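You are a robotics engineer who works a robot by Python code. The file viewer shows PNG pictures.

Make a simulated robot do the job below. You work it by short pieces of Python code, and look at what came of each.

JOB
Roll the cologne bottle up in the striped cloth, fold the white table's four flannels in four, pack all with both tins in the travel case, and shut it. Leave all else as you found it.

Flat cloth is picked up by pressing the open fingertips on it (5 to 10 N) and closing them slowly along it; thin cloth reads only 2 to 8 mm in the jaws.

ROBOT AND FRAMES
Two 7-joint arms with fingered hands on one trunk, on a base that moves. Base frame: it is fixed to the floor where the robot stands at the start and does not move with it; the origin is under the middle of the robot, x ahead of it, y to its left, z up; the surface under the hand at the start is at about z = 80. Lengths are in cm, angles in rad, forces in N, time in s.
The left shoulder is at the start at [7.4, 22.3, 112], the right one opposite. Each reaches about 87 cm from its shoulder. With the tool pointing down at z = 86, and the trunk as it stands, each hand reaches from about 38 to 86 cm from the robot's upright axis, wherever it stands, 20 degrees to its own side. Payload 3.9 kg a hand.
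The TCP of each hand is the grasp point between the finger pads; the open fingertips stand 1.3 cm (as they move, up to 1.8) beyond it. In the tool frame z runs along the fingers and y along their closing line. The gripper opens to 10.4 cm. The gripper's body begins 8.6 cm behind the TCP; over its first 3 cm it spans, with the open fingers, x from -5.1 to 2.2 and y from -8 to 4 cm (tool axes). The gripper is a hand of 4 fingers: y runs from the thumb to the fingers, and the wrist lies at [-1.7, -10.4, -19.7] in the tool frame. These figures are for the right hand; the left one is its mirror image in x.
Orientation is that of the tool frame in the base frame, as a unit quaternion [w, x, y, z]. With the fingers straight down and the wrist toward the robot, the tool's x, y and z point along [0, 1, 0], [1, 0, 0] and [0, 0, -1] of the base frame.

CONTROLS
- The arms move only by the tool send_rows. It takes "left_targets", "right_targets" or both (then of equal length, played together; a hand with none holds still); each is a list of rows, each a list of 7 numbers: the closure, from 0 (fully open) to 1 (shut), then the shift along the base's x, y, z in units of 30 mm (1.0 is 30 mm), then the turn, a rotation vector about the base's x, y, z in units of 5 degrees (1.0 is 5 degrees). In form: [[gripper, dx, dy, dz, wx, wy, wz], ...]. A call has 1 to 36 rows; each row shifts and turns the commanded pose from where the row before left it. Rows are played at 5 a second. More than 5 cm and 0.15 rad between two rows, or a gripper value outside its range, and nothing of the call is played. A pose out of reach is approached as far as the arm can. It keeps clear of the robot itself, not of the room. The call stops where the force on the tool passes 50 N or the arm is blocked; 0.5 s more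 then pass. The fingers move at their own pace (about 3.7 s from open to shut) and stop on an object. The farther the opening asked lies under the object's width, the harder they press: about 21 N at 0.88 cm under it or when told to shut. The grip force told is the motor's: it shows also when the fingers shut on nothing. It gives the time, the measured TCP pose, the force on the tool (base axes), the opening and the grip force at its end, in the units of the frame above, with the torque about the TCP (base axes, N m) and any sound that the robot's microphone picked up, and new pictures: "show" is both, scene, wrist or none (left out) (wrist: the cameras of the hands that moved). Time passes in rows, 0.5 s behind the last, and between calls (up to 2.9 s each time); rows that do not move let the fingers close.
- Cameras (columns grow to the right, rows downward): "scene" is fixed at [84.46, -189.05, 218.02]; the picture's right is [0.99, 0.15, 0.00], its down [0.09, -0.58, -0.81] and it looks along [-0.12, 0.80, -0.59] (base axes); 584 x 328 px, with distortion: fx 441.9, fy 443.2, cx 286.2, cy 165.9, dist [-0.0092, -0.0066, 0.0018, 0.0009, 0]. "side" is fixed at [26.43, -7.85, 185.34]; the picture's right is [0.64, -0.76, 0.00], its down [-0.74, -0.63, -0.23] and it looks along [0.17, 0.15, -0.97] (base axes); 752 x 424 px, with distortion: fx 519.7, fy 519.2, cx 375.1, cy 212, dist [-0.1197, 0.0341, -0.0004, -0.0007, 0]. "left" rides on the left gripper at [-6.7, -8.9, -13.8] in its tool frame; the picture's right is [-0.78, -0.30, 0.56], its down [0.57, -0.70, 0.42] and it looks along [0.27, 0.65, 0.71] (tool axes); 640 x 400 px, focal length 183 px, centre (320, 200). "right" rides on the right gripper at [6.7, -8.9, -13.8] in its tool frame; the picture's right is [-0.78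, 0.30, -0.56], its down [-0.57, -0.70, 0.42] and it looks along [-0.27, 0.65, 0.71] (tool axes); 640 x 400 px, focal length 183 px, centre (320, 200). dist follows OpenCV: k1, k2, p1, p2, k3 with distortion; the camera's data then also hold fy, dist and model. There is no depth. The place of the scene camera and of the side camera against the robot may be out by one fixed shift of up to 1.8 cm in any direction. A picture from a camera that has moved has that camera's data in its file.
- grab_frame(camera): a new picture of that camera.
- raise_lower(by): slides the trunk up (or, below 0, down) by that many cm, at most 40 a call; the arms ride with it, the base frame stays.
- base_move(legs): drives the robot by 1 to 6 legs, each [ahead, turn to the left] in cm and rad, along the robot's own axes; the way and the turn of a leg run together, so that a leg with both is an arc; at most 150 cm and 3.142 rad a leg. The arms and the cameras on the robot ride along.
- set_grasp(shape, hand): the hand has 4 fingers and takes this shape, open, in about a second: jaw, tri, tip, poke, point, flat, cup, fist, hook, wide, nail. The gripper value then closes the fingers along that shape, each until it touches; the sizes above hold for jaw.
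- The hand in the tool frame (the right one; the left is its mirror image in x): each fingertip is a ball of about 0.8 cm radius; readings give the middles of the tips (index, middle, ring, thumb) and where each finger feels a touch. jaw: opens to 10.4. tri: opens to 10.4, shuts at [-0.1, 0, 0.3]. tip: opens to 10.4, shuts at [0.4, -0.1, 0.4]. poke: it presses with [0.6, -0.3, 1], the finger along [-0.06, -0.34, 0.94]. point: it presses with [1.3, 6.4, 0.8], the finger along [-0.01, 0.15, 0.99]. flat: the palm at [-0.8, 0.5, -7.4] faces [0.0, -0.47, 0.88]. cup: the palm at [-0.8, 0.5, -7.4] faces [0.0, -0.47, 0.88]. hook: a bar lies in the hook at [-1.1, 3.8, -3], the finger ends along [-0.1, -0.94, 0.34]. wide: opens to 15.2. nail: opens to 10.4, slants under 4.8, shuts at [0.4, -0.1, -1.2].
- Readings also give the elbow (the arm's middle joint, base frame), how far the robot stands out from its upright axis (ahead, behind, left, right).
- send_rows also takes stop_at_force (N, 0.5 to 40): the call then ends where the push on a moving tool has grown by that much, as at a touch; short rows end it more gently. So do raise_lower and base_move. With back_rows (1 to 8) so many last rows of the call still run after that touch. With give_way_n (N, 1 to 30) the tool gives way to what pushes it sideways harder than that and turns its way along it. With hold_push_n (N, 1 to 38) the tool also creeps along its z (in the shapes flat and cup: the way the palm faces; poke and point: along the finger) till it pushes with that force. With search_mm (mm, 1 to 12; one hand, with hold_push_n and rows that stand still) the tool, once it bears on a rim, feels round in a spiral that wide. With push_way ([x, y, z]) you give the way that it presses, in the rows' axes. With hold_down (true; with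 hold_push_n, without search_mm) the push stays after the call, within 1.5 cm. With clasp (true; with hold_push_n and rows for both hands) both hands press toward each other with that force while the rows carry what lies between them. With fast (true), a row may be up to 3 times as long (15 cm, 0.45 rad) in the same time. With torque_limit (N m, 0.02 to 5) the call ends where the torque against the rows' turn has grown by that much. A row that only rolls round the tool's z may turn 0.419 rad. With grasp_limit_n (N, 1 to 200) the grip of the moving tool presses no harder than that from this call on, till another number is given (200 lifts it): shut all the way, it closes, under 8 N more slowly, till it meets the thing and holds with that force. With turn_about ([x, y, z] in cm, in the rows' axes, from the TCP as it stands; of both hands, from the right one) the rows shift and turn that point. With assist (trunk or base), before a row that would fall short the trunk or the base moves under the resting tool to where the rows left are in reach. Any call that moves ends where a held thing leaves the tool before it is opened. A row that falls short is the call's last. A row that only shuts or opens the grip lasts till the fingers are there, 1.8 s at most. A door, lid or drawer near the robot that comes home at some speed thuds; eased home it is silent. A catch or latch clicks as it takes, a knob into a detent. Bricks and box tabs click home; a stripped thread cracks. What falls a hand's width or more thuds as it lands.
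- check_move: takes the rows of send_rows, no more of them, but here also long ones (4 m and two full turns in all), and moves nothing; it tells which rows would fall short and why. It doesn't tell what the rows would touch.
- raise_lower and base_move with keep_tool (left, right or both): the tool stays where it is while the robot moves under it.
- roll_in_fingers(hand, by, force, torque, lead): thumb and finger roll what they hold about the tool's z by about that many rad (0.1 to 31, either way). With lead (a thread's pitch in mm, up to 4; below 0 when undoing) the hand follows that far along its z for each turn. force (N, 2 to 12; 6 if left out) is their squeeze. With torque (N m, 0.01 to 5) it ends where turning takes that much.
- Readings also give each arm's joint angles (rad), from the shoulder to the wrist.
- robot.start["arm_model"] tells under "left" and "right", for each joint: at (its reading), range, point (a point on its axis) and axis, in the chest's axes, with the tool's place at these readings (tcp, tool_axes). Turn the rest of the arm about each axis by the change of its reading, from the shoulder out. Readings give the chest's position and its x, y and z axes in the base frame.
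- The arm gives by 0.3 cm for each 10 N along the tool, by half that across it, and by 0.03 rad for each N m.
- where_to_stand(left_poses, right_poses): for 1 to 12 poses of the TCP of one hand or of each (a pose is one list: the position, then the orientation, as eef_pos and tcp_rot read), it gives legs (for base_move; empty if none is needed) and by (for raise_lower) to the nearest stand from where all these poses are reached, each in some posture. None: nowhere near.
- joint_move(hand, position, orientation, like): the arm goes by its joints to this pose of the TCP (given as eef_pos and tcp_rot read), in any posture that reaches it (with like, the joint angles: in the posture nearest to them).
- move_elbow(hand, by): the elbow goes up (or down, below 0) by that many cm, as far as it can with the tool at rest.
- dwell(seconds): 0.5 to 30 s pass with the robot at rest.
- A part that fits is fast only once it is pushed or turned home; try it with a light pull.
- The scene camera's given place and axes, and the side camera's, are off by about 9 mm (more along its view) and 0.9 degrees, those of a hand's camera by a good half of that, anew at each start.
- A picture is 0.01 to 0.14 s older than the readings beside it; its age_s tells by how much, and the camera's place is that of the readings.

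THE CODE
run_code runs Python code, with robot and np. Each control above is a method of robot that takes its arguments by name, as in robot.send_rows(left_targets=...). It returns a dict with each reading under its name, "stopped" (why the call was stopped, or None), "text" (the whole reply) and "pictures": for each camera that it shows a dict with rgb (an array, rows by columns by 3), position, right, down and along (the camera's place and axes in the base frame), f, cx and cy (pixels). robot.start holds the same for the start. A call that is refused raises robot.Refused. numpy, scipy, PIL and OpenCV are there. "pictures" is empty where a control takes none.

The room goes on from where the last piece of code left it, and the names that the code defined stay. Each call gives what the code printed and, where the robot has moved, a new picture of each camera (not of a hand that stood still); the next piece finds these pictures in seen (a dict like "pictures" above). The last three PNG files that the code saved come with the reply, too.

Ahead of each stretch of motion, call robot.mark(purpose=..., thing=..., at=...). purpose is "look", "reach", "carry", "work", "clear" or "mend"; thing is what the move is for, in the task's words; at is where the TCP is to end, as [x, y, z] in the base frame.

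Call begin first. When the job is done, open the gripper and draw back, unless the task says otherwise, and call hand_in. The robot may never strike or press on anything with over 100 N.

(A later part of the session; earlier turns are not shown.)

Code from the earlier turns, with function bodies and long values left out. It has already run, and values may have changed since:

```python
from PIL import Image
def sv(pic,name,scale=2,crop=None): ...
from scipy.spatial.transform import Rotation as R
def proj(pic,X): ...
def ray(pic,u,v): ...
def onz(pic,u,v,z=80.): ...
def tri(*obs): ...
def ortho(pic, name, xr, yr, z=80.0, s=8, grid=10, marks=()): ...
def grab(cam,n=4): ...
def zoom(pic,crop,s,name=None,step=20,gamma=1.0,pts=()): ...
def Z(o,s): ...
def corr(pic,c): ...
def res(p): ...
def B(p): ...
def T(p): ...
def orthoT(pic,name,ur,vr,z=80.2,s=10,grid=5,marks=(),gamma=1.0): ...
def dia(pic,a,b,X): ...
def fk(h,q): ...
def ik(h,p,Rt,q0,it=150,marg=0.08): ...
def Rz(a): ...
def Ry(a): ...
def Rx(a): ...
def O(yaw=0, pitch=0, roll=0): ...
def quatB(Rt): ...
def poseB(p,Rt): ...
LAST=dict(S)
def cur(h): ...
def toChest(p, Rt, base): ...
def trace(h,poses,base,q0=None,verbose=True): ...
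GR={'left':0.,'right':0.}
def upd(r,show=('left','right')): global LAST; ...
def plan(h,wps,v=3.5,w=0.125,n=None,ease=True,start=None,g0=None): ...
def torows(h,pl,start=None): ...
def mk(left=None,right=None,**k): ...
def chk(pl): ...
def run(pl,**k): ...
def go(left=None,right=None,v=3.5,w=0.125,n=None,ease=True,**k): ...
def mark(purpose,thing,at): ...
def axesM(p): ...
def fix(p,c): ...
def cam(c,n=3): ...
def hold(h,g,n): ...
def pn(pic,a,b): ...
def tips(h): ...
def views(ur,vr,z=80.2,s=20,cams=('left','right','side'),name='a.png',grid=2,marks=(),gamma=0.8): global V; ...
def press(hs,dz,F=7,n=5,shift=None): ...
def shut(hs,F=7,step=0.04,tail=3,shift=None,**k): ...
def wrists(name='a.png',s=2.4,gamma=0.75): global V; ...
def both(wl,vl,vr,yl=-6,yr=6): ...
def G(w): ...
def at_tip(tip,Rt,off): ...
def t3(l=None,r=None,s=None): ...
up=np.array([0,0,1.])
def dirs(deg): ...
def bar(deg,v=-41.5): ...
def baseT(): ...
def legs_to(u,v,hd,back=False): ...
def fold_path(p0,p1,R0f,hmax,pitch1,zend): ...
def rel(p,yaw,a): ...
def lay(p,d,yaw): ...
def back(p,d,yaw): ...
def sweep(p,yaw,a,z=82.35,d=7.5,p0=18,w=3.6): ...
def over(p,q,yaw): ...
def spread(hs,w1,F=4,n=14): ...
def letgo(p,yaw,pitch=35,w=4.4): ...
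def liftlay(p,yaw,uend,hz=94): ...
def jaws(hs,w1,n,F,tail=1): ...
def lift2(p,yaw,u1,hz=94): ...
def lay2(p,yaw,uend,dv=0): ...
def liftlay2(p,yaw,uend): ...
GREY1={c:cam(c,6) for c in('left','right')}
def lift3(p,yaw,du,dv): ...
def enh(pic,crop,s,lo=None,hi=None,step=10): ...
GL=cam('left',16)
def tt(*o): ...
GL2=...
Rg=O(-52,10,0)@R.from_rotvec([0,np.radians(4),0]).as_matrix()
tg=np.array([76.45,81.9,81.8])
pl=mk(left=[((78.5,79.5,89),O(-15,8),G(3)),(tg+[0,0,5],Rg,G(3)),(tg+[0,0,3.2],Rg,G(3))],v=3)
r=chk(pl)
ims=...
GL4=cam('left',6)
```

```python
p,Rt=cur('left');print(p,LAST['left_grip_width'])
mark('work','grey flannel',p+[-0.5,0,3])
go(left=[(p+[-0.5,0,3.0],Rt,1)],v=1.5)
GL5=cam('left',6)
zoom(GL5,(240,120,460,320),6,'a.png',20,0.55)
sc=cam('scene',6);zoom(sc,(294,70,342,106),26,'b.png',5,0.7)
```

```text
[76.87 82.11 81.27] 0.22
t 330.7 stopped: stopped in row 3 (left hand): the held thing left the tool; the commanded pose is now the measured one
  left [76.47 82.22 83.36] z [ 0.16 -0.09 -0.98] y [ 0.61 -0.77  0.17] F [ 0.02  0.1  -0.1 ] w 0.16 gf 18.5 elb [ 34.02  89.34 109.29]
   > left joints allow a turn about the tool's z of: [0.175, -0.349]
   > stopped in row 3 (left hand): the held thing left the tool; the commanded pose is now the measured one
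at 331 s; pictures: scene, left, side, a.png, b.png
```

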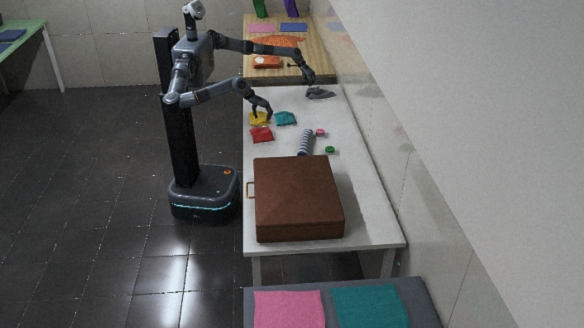

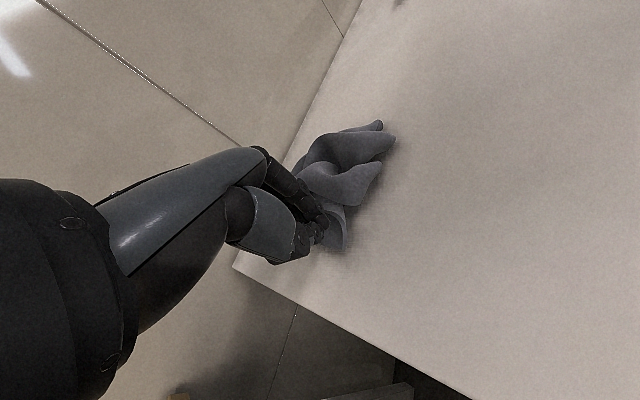

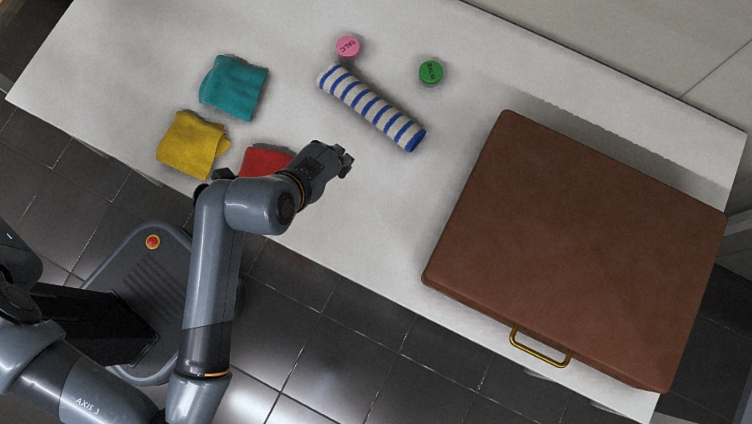

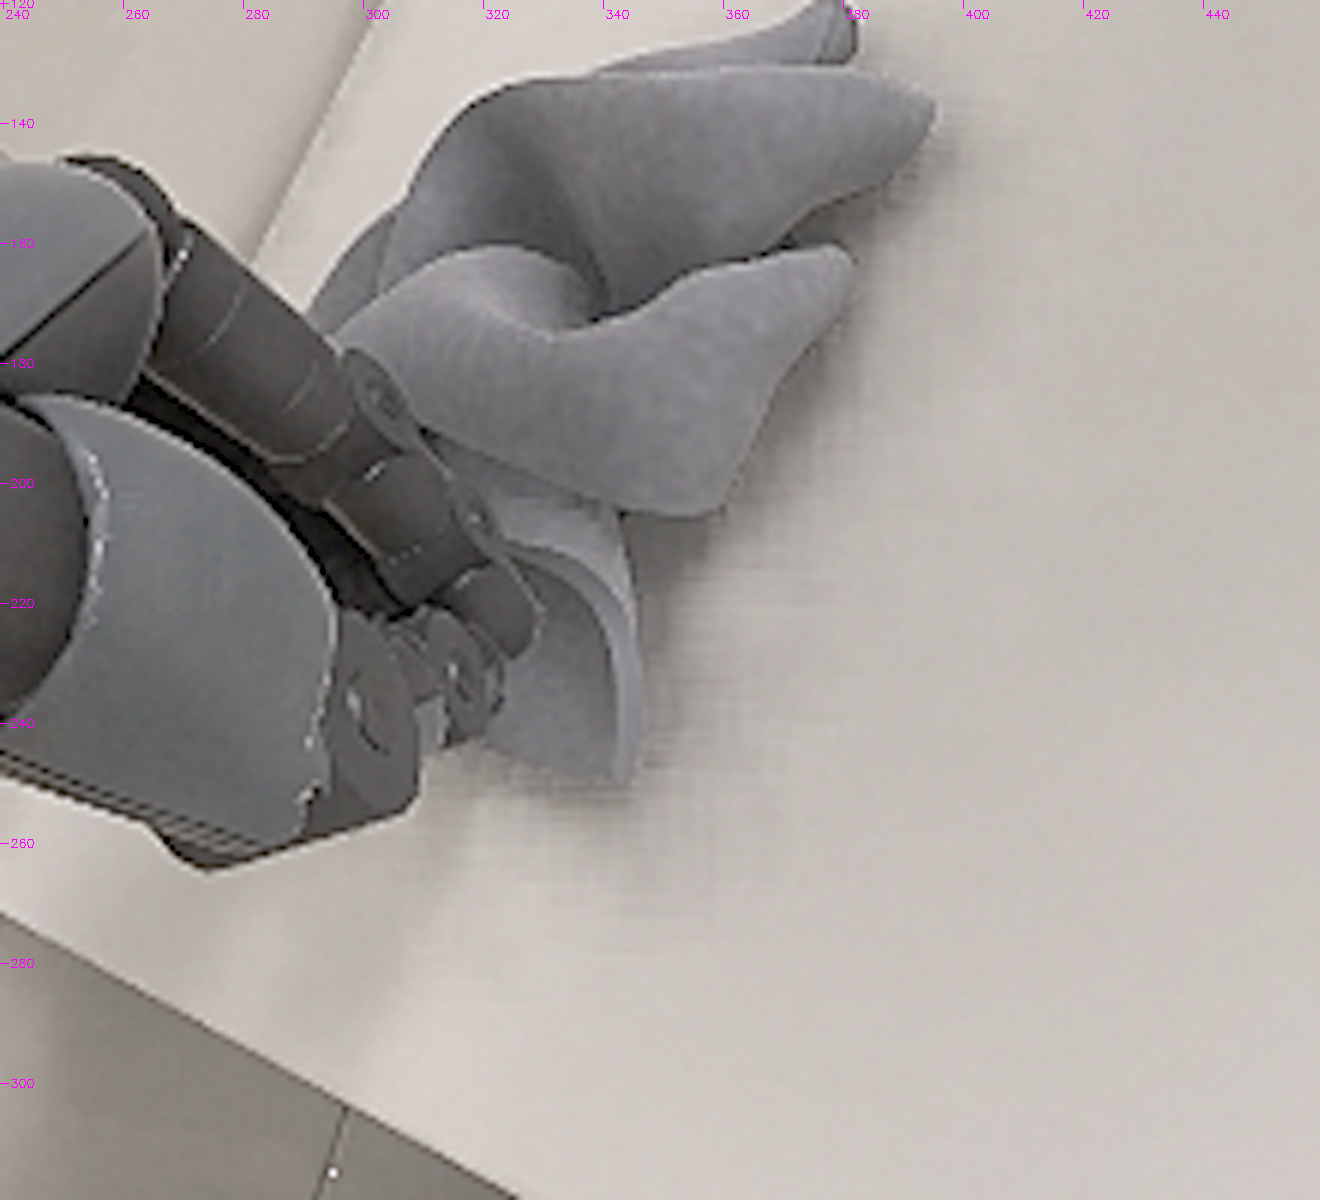

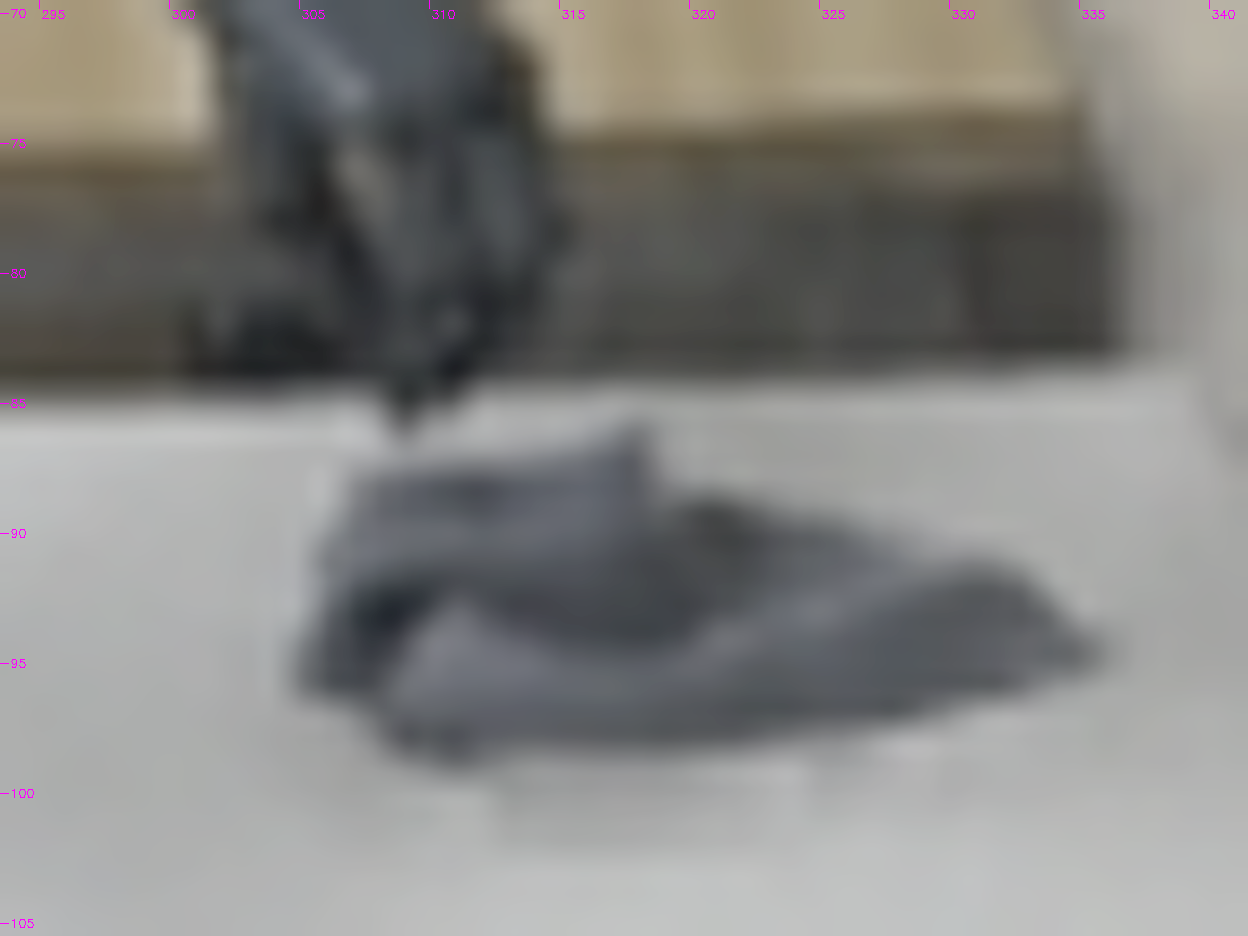

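```python
GR['left']=1
tg=np.array([76.5,80.9,81.4]);Rg=O(2,-2)
pl=mk(left=[((76.3,81.8,85),O(-30,5),G(1.8)),(tg+[0,0,3.2],Rg,G(3.6))],v=3)
r=chk(pl)
if 'every row' in r['text']:
    mark('mend','grey flannel',tg)
    run(pl)
    GL6=cam('left',6)
    tp=tips('left')-3.2*up;print(tp)
    pts=[proj(GL6,B(x)) for x in[(75.6,82.2,81.85),*tp]]
    zoom(GL6,(240,140,440,340),6,'a.png',20,0.55,pts)
    ims=[orthoT(p,None,(70,86),(74,88),z,32,1,[tuple(t[:2]) for t in tp],0.5) for p,z in((GL5,80.4),(GL6,80.4),(GL5,81.8),(GL6,81.8))]
    Image.fromarray(np.hstack(ims)).save('b.png')
```

```text
10 rows: every row is in reach
left fingertips at the last pose, as now bent (base frame): [[56.6, 96.0, 84.3], [56.0, 97.7, 84.3], [55.2, 99.4, 84.5], [55.8, 96.6, 84.7]]
t 333.1 stopped: None
  left [76.5  80.88 84.64] z [-0.03 -0.   -1.  ] y [ 1.    0.04 -0.03] F [ 0.4   0.83 -0.1 ] w 3.58 gf 0.1 elb [ 32.87  90.97 109.1 ]
   > left joints allow a turn about the tool's z of: [0.873, -1.222]
[[79.09 79.99 80.93]
 [79.01 81.98 81.  ]
 [78.9  84.11 81.3 ]
 [73.82 80.72 81.19]]
at 333 s; pictures: scene, left, side, a.png, b.png
```

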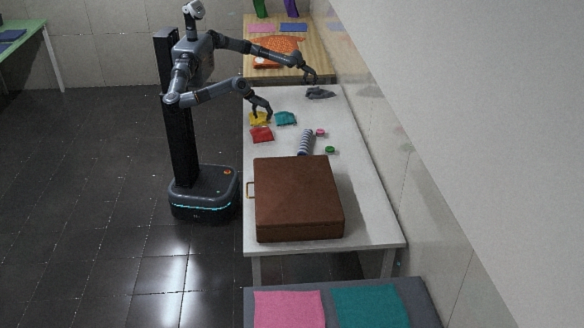

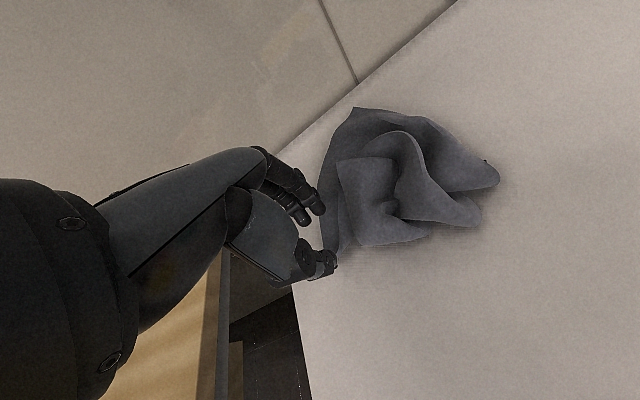

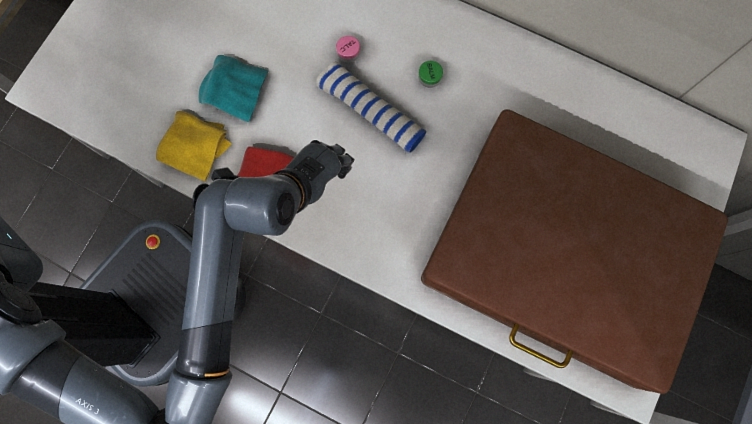

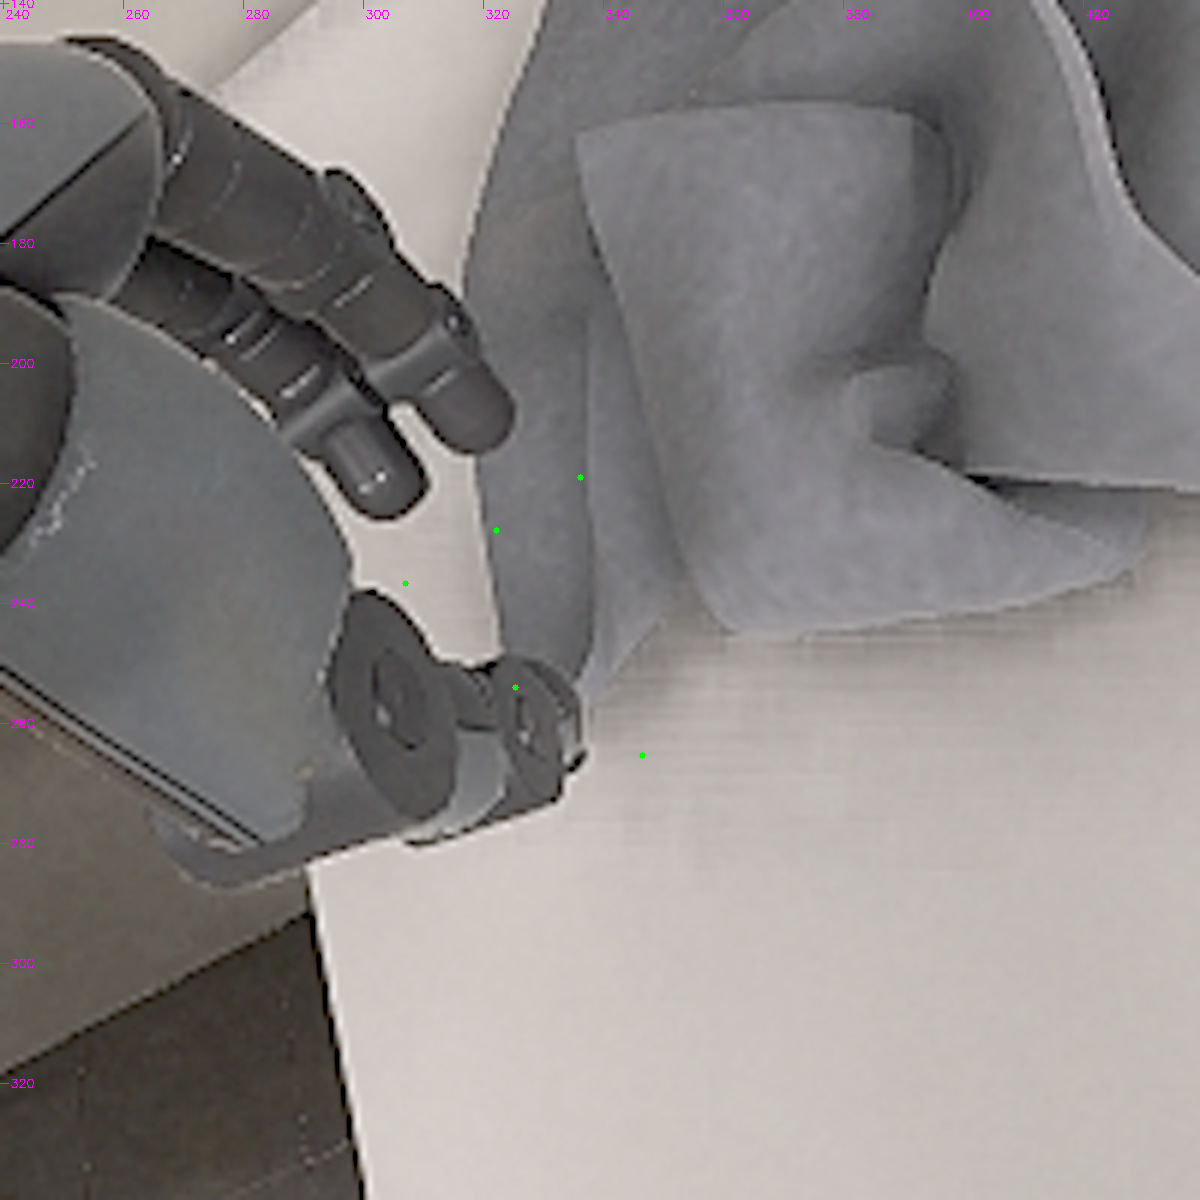

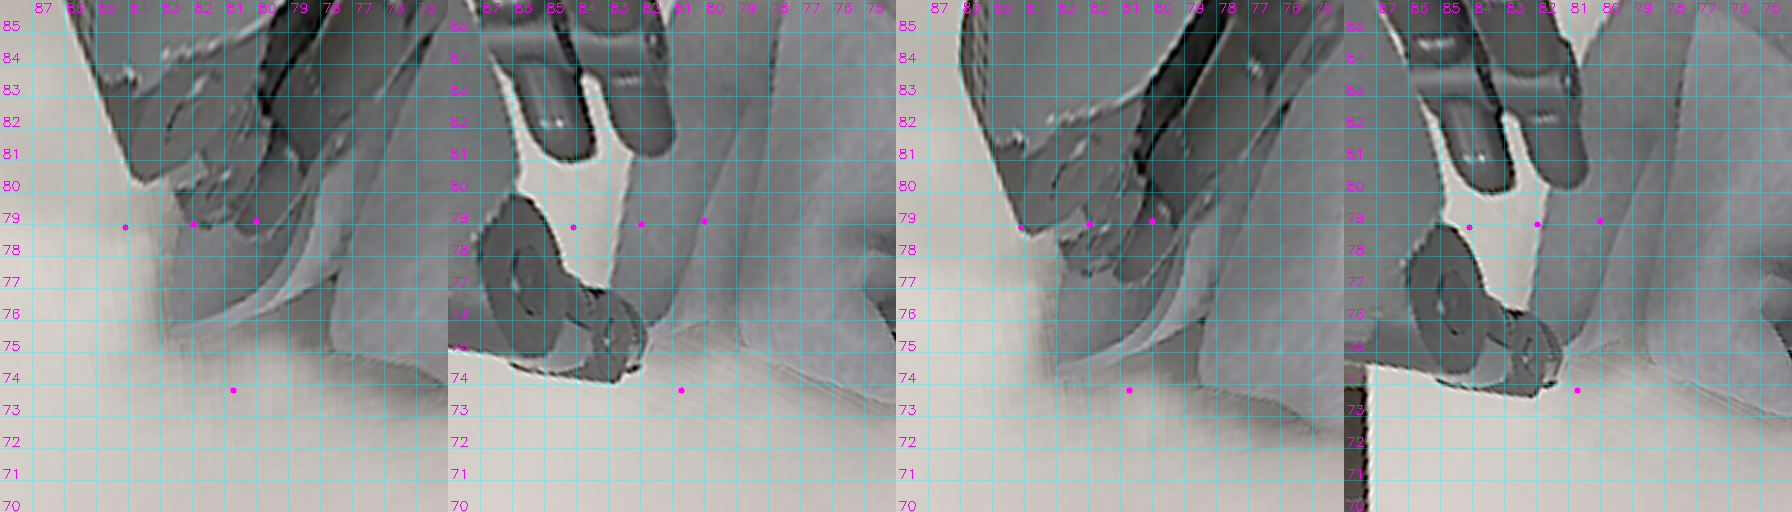

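```python
mark('work','grey flannel',(76.3,81.2,81.5))
press(('left',),3.05,F=5,n=1,shift={'left':(-0.2,0.35,0)})
print(tips('left'))
shut(('left',),F=5,step=0.045,shift={'left':(0.0,0.06,0)})
print(tips('left'))
GL7=cam('left',6)
zoom(GL7,(240,120,460,320),6,'a.png',20,0.55)
```

```text
t 334.3 stopped: None
  left [76.39 81.14 81.33] z [-0.02 -0.   -1.  ] y [ 1.    0.03 -0.02] F [0.36 0.22 8.2 ] w 3.62 gf 0.0 elb [ 32.77  90.08 107.69]
   > left joints allow a turn about the tool's z of: [0.698, -1.222]
[[78.84 80.31 80.84]
 [78.92 82.38 80.97]
 [78.81 84.36 81.22]
 [73.72 81.   81.04]]
t 337.3 stopped: None
  left [76.35 81.29 81.35] z [-0.03 -0.   -1.  ] y [ 1.    0.03 -0.03] F [0.55 0.59 4.8 ] w 0.83 gf 21.2 elb [ 32.77  90.08 107.69]
   > left_mean force: [0.59, 0.92, 5.49]
   > right_mean force: [-0.57, -0.12, -0.17]
   > left joints allow a turn about the tool's z of: [0.698, -1.222]
[[77.5  80.57 80.94]
 [77.49 82.45 81.  ]
 [76.94 84.35 81.22]
 [76.02 81.27 81.37]]
at 337 s; pictures: scene, left, side, a.png
```

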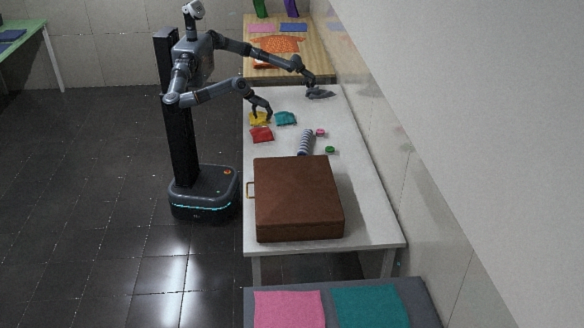

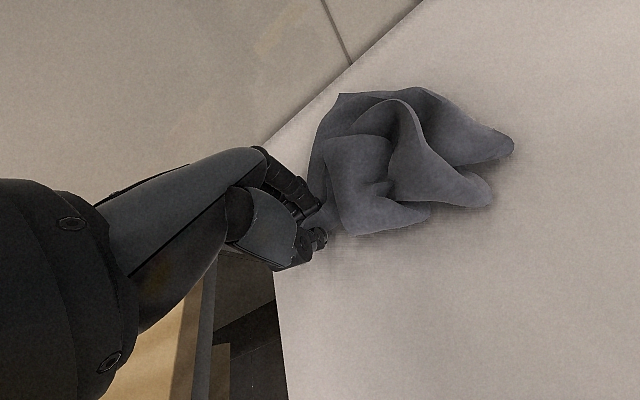

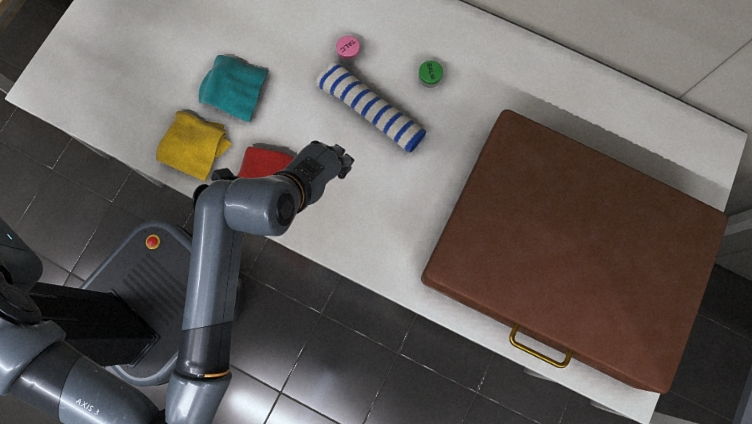

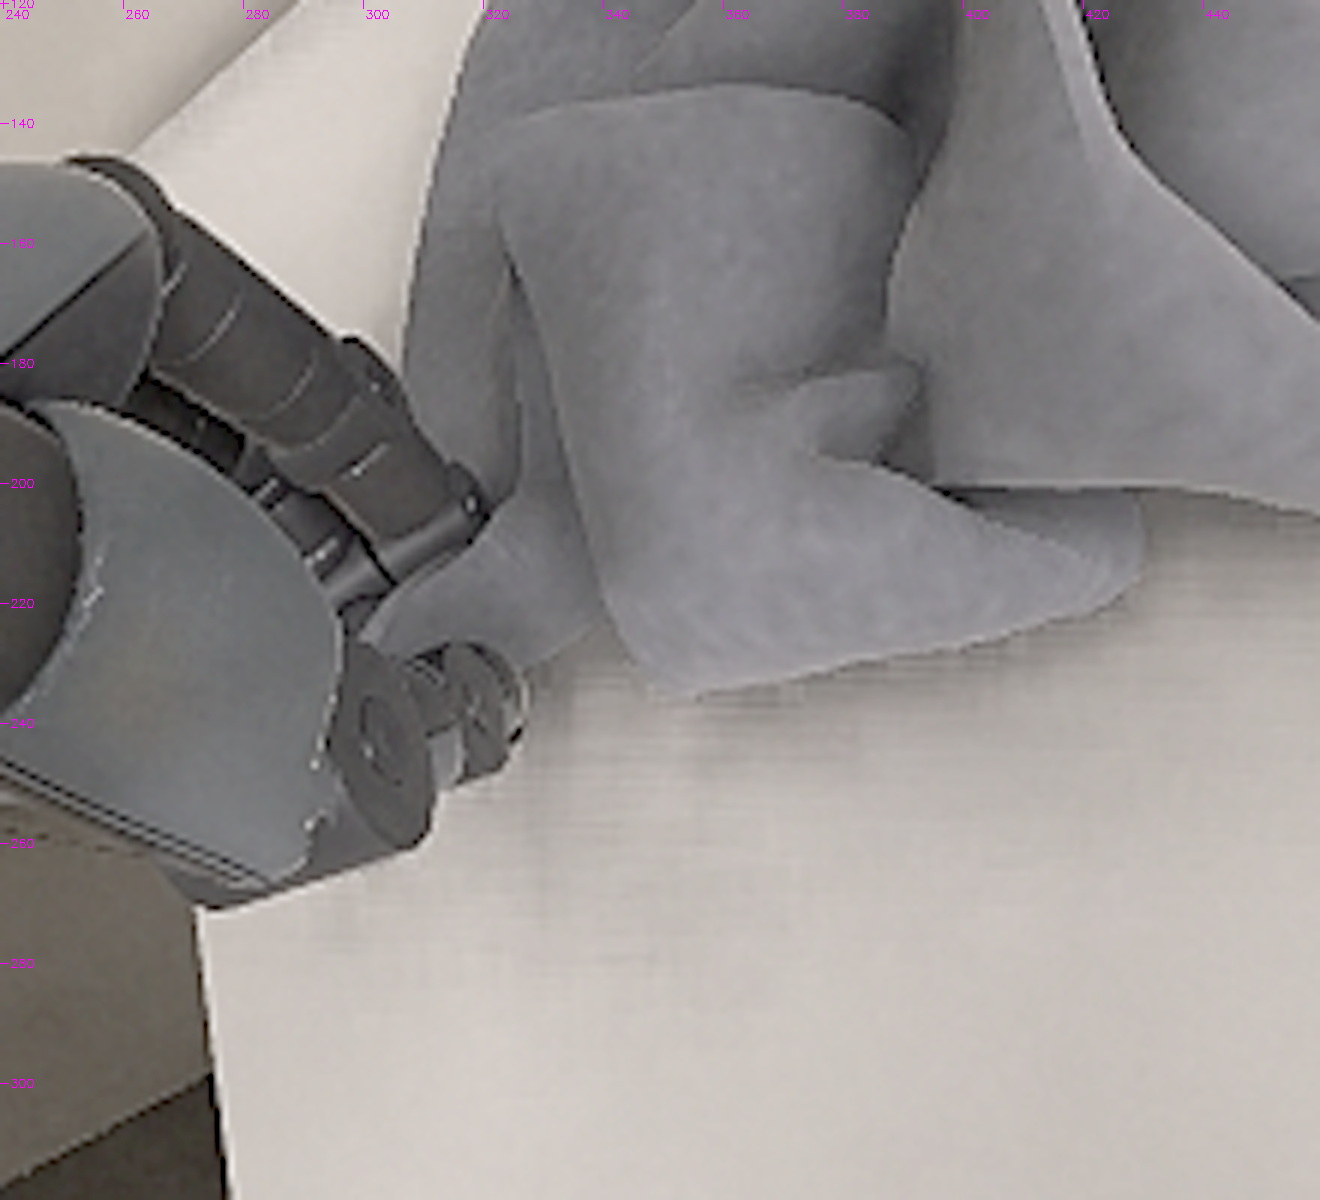

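```python
p,_=cur('left')
WL=[(p+[-0.8,-0.5,7],O(2,2),1),((69,76,106),O(0,15),1),((56,66,117),O(-5,30),1)]
WR=[((42,18,101),O(10,5,5),G(5)),((46,34,100),O(35,15,25),G(6))]
pl=mk(left=WL,right=WR,v=3.2)
r=chk(pl)
if 'every row' in r['text']:
    mark('work','grey flannel',pl['left'][-1][0])
    run(pl)
    V={c:cam(c,5) for c in('left','right','side','scene')}
    Image.fromarray(np.vstack([zoom(V['left'],(0,0,640,400),2.4,None,40,0.6),zoom(V['right'],(0,0,640,400),2.4,None,40,0.7)])).save('a.png')
    Image.fromarray(np.hstack([zoom(V['side'],(40,0,240,160),5,None,20,0.6),zoom(V['scene'],(245,25,335,125),8,None,20,0.6)])).save('b.png')
```

```text
18 rows: every row is in reach
left fingertips at the last pose, as now bent (base frame): [[40.4, 76.6, 116.9], [40.2, 78.5, 116.9], [39.3, 80.3, 116.9], [38.7, 77.2, 116.4]]
right fingertips at the last pose, as now bent (base frame): [[38.4, 46.5, 100.8], [39.9, 45.3, 99.9], [41.3, 43.9, 99.4], [34.6, 41.8, 99.0]]
t 342.1 stopped: None
  left [ 55.97  66.03 116.59] z [ 0.49 -0.04 -0.87] y [ 0.87 -0.08  0.49] F [-0.08  0.53 -0.6 ] w 0.77 gf 21.4 elb [ 27.17  96.84 109.5 ]
  right [ 46.06  33.99 100.  ] z [-0.02  0.48 -0.88] y [0.85 0.46 0.23] F [-0.61  0.04  0.4 ] w 5.82 gf 0.1 elb [  6.12   8.01 104.72]
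   > left joints allow a turn about the tool's z of: [4.363, -0.524]
   > right joints allow a turn about the tool's z of: [2.618, -3.142]
at 344 s; pictures: scene, right, left, side, a.png, b.png
```

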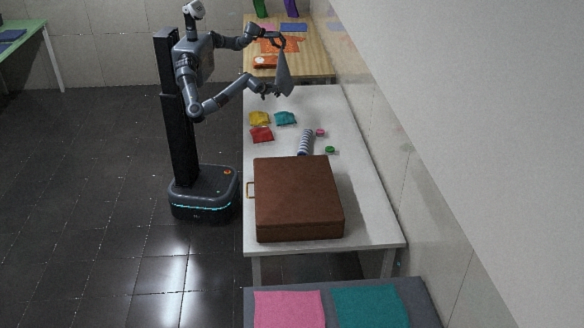

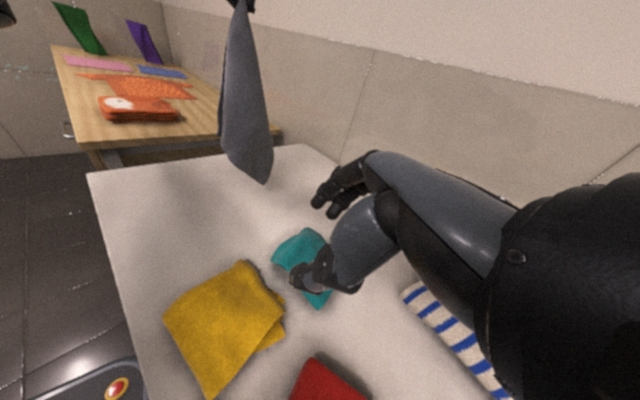

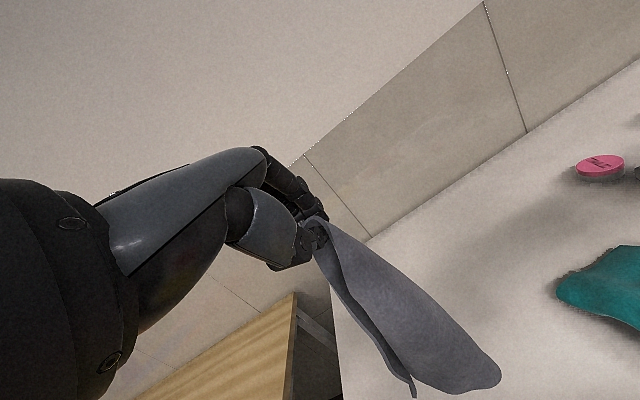

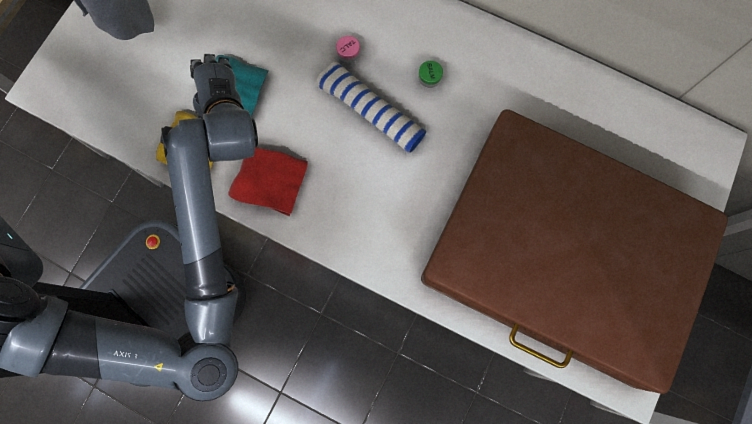

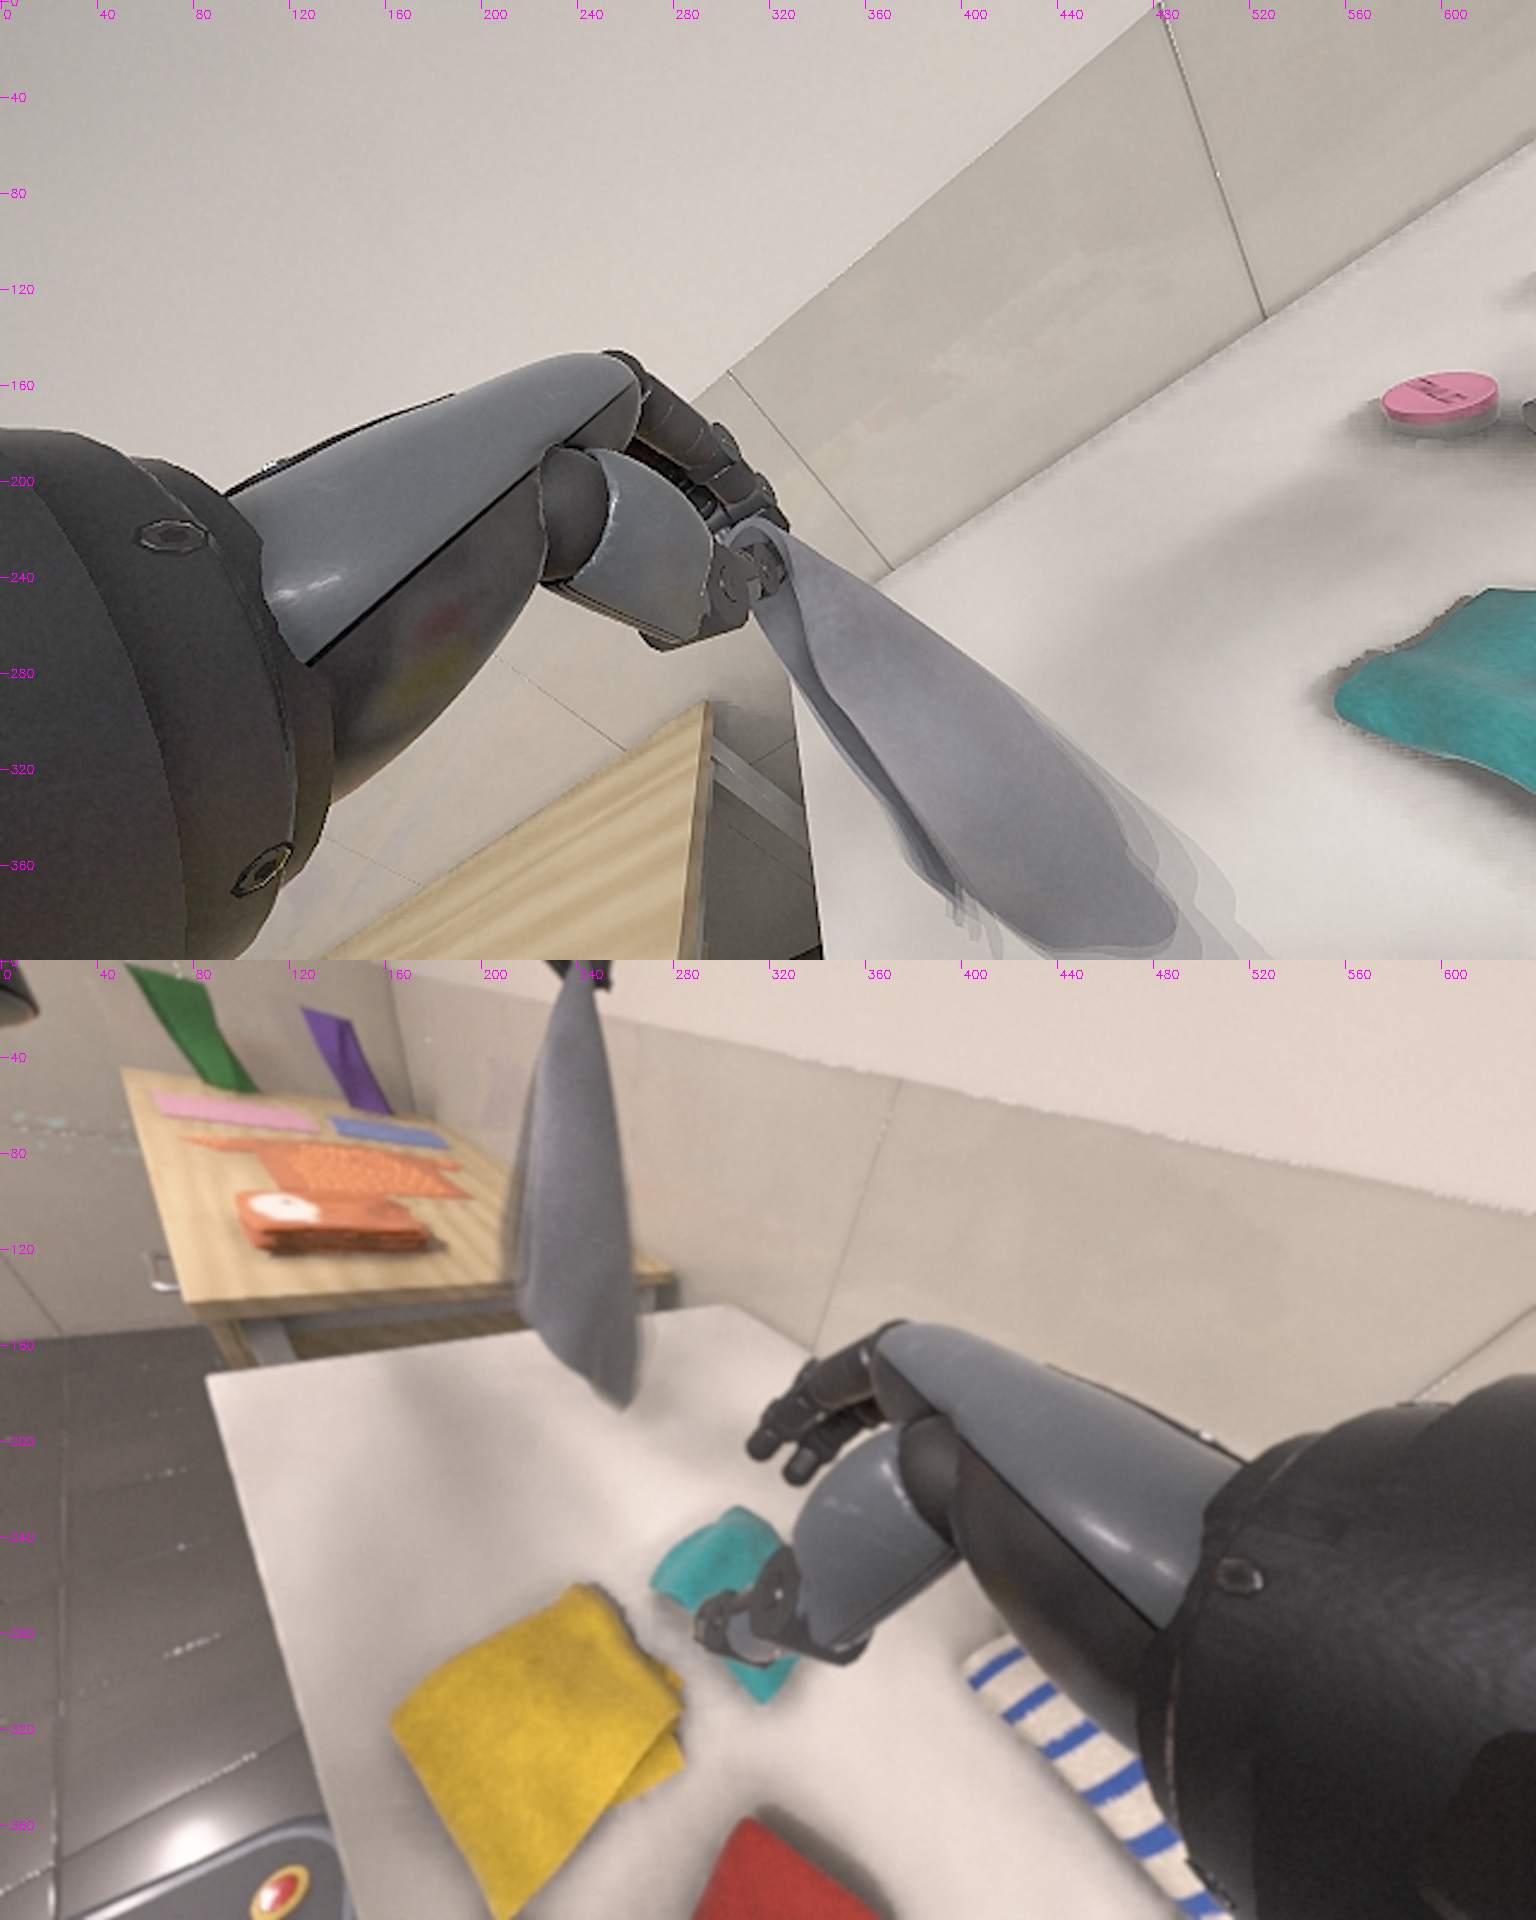

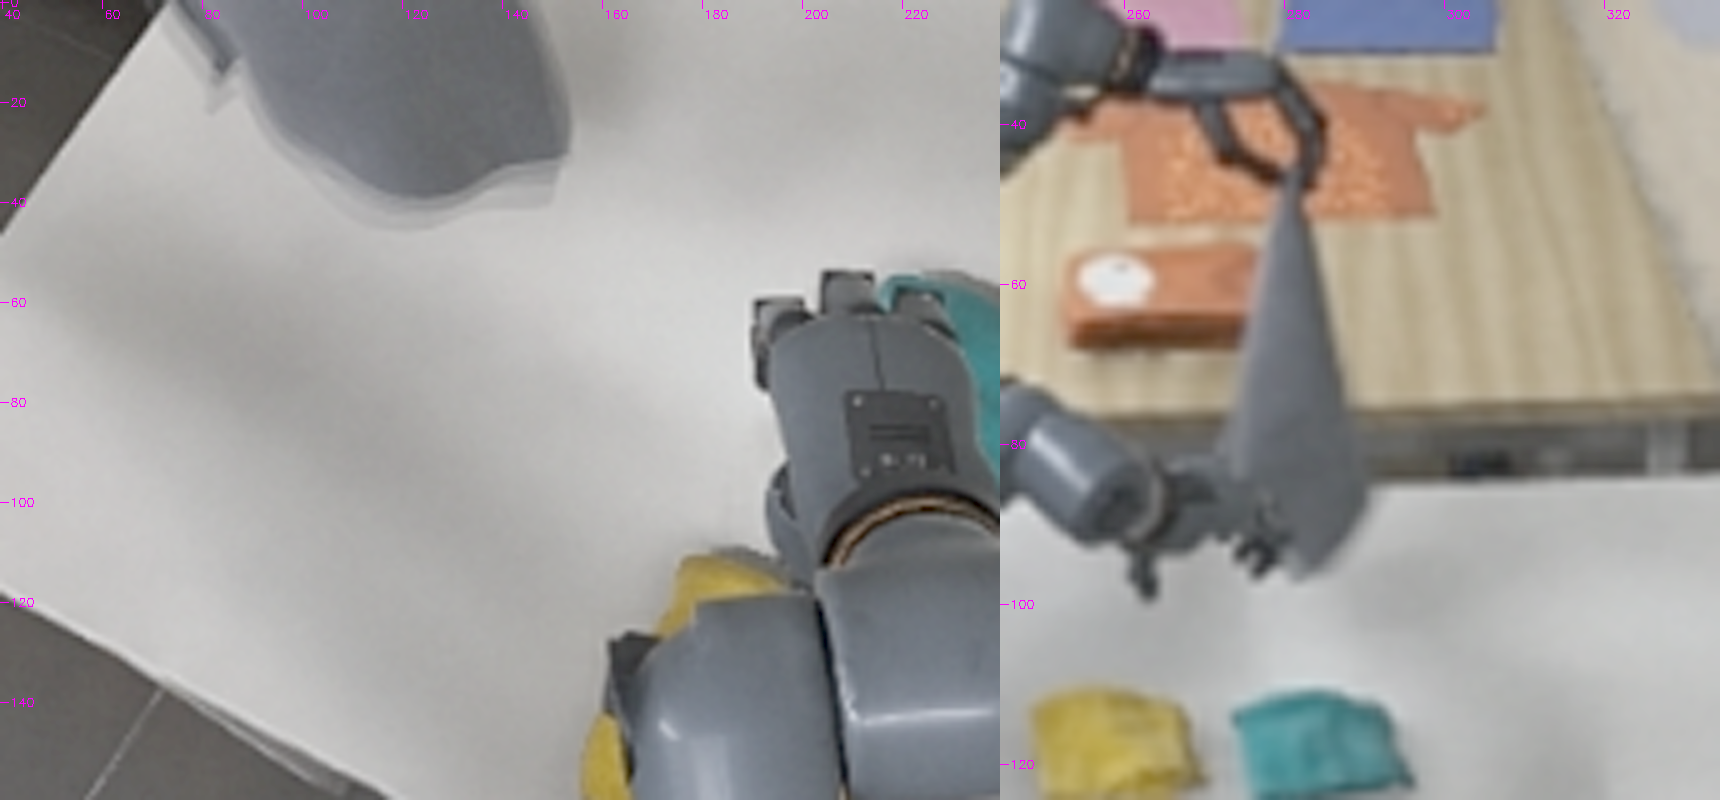

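```python
V={c:cam(c,1) for c in('left','right','side','scene')}
V2={c:cam(c,1) for c in('left','right','side','scene')}
print([np.abs(V[c]['rgb'].astype(float)-V2[c]['rgb']).max() for c in V])
Image.fromarray(np.hstack([zoom(V['left'],(280,190,540,400),4,None,20,0.55),zoom(V['right'],(180,0,320,210),4,None,20,0.6)])).save('a.png')
Image.fromarray(np.hstack([zoom(V['side'],(50,0,180,100),8,None,20,0.6),zoom(V['scene'],(255,25,315,105),10,None,20,0.6)])).save('b.png')
```

```text
[np.float64(154.0), np.float64(144.0), np.float64(123.0), np.float64(59.0)]
at 348 s; pictures: a.png, b.png
```

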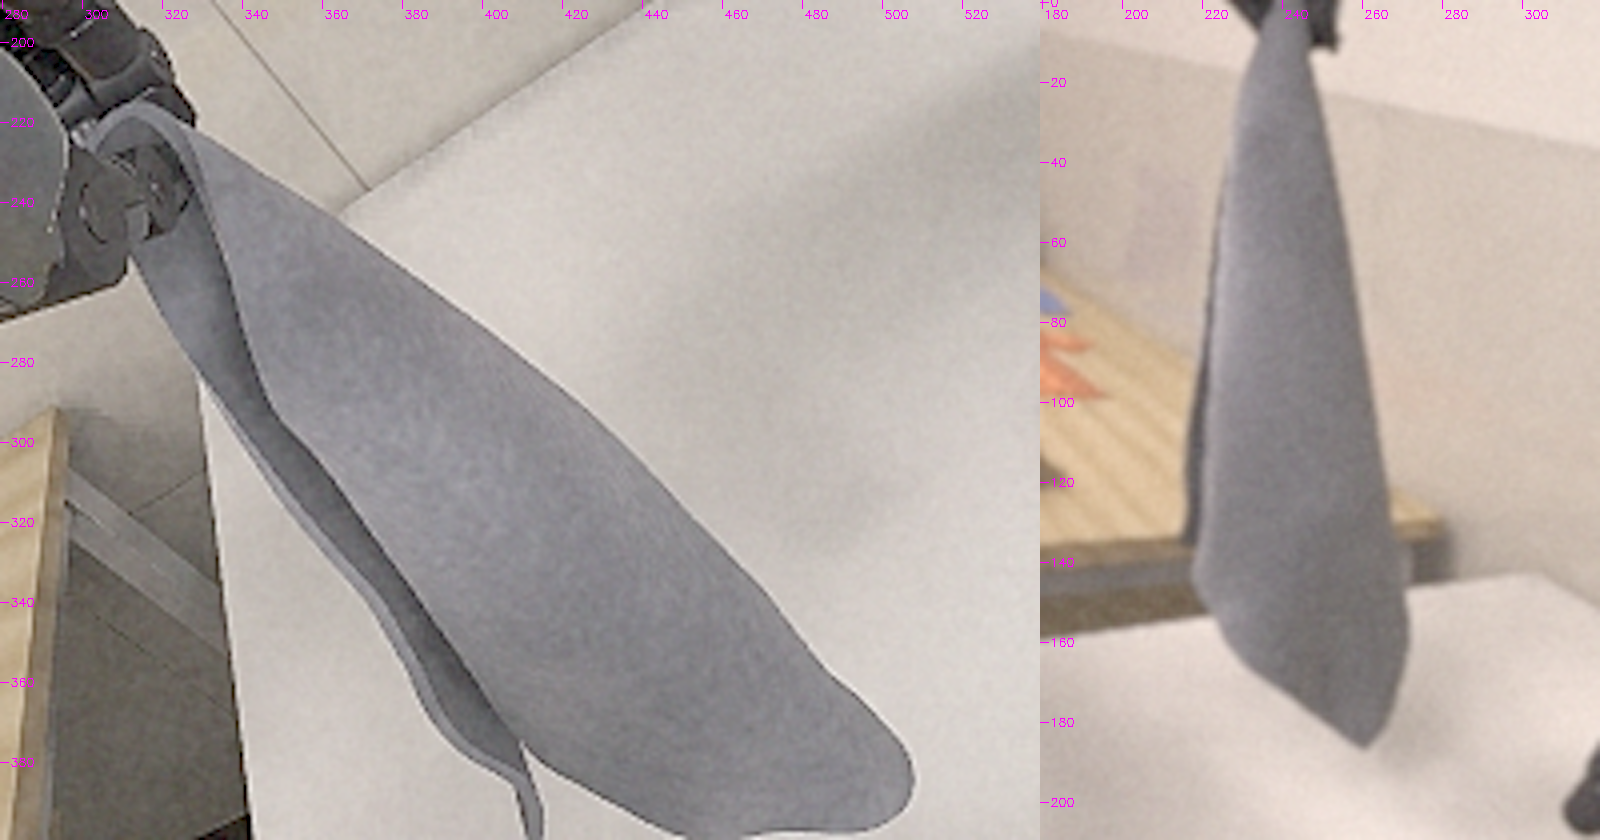

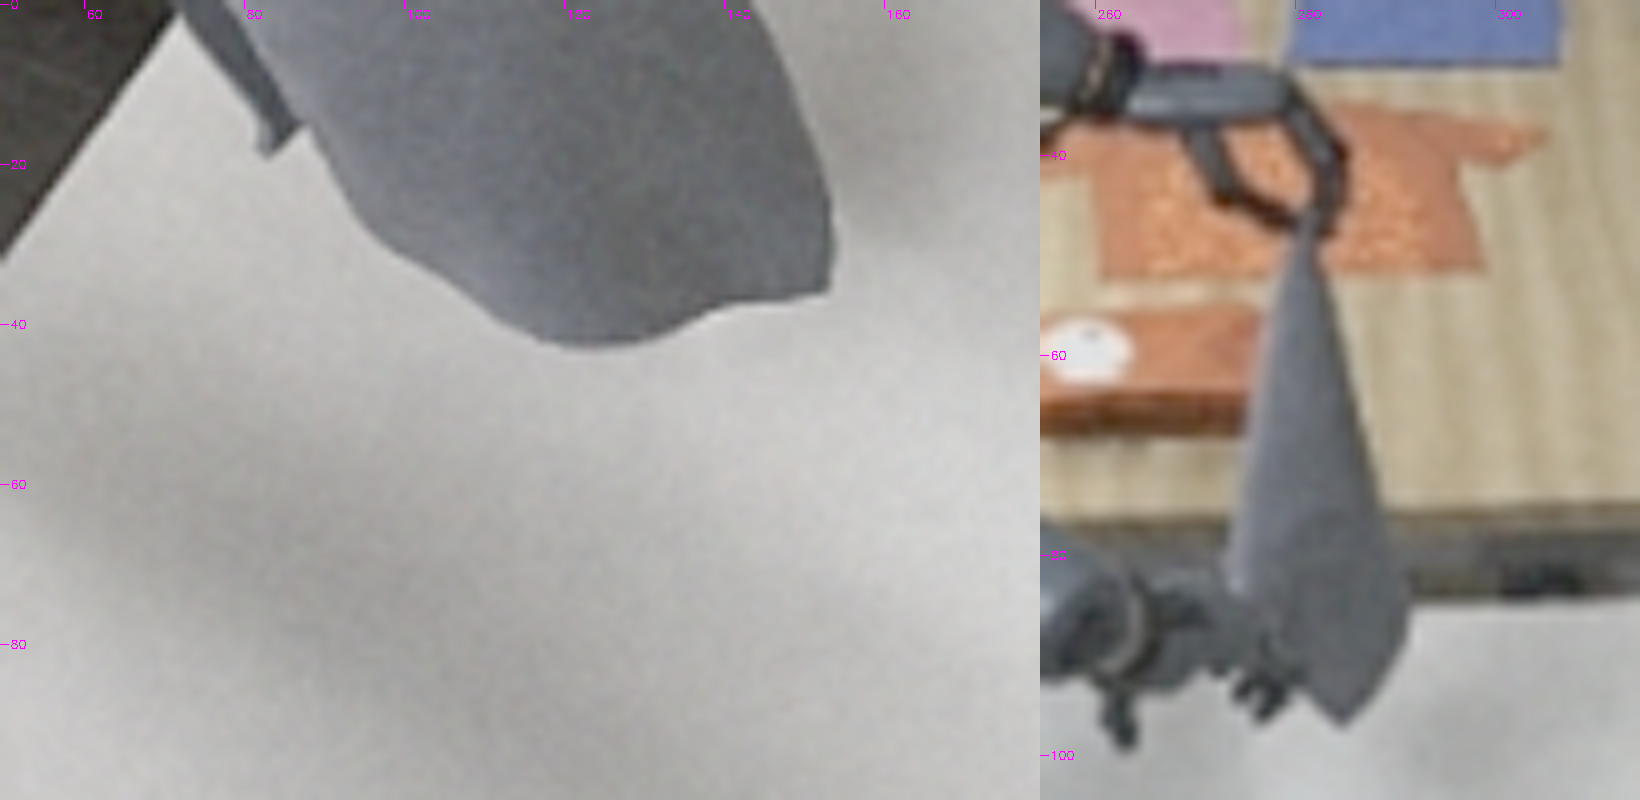

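```python
print('c1',tt((V['left'],413,401),(V['side'],83,19),(V['right'],216,135)))
print('c2 a',tt((V['left'],410,375),(V['right'],218,143)),tt((V['left'],410,375),(V['side'],96,29)),tt((V['side'],96,29),(V['right'],218,143)))
print('bottom',tt((V['side'],153,36),(V['right'],261,186),(V['scene'],285,97)))
for c in V:print(c,T(V[c]['position']))
# the sway
seq=[cam('side',1) for i in range(6)]
Image.fromarray(np.hstack([zoom(p,(70,0,170,60),3.2,None,20,0.6) for p in seq])).save('a.png')
```

```text
c1 (array([51.87, 69.69, 94.89]), [0.35, 0.63, 0.41])
c2 a (array([53.5 , 69.75, 93.56]), [1.05, 1.05]) (array([53.93, 69.91, 90.42]), [1.93, 1.93]) (array([50.2 , 63.96, 96.  ]), [0.07, 0.07])
bottom (array([57.8 , 59.93, 85.47]), [0.32, 0.41, 0.21])
left [ 41.25  60.82 123.8 ]
right [ 35.69  27.94 112.98]
side [ 22.71 -13.71 185.69]
scene [  37.45 -202.78  218.11]
at 351 s; pictures: a.png
```

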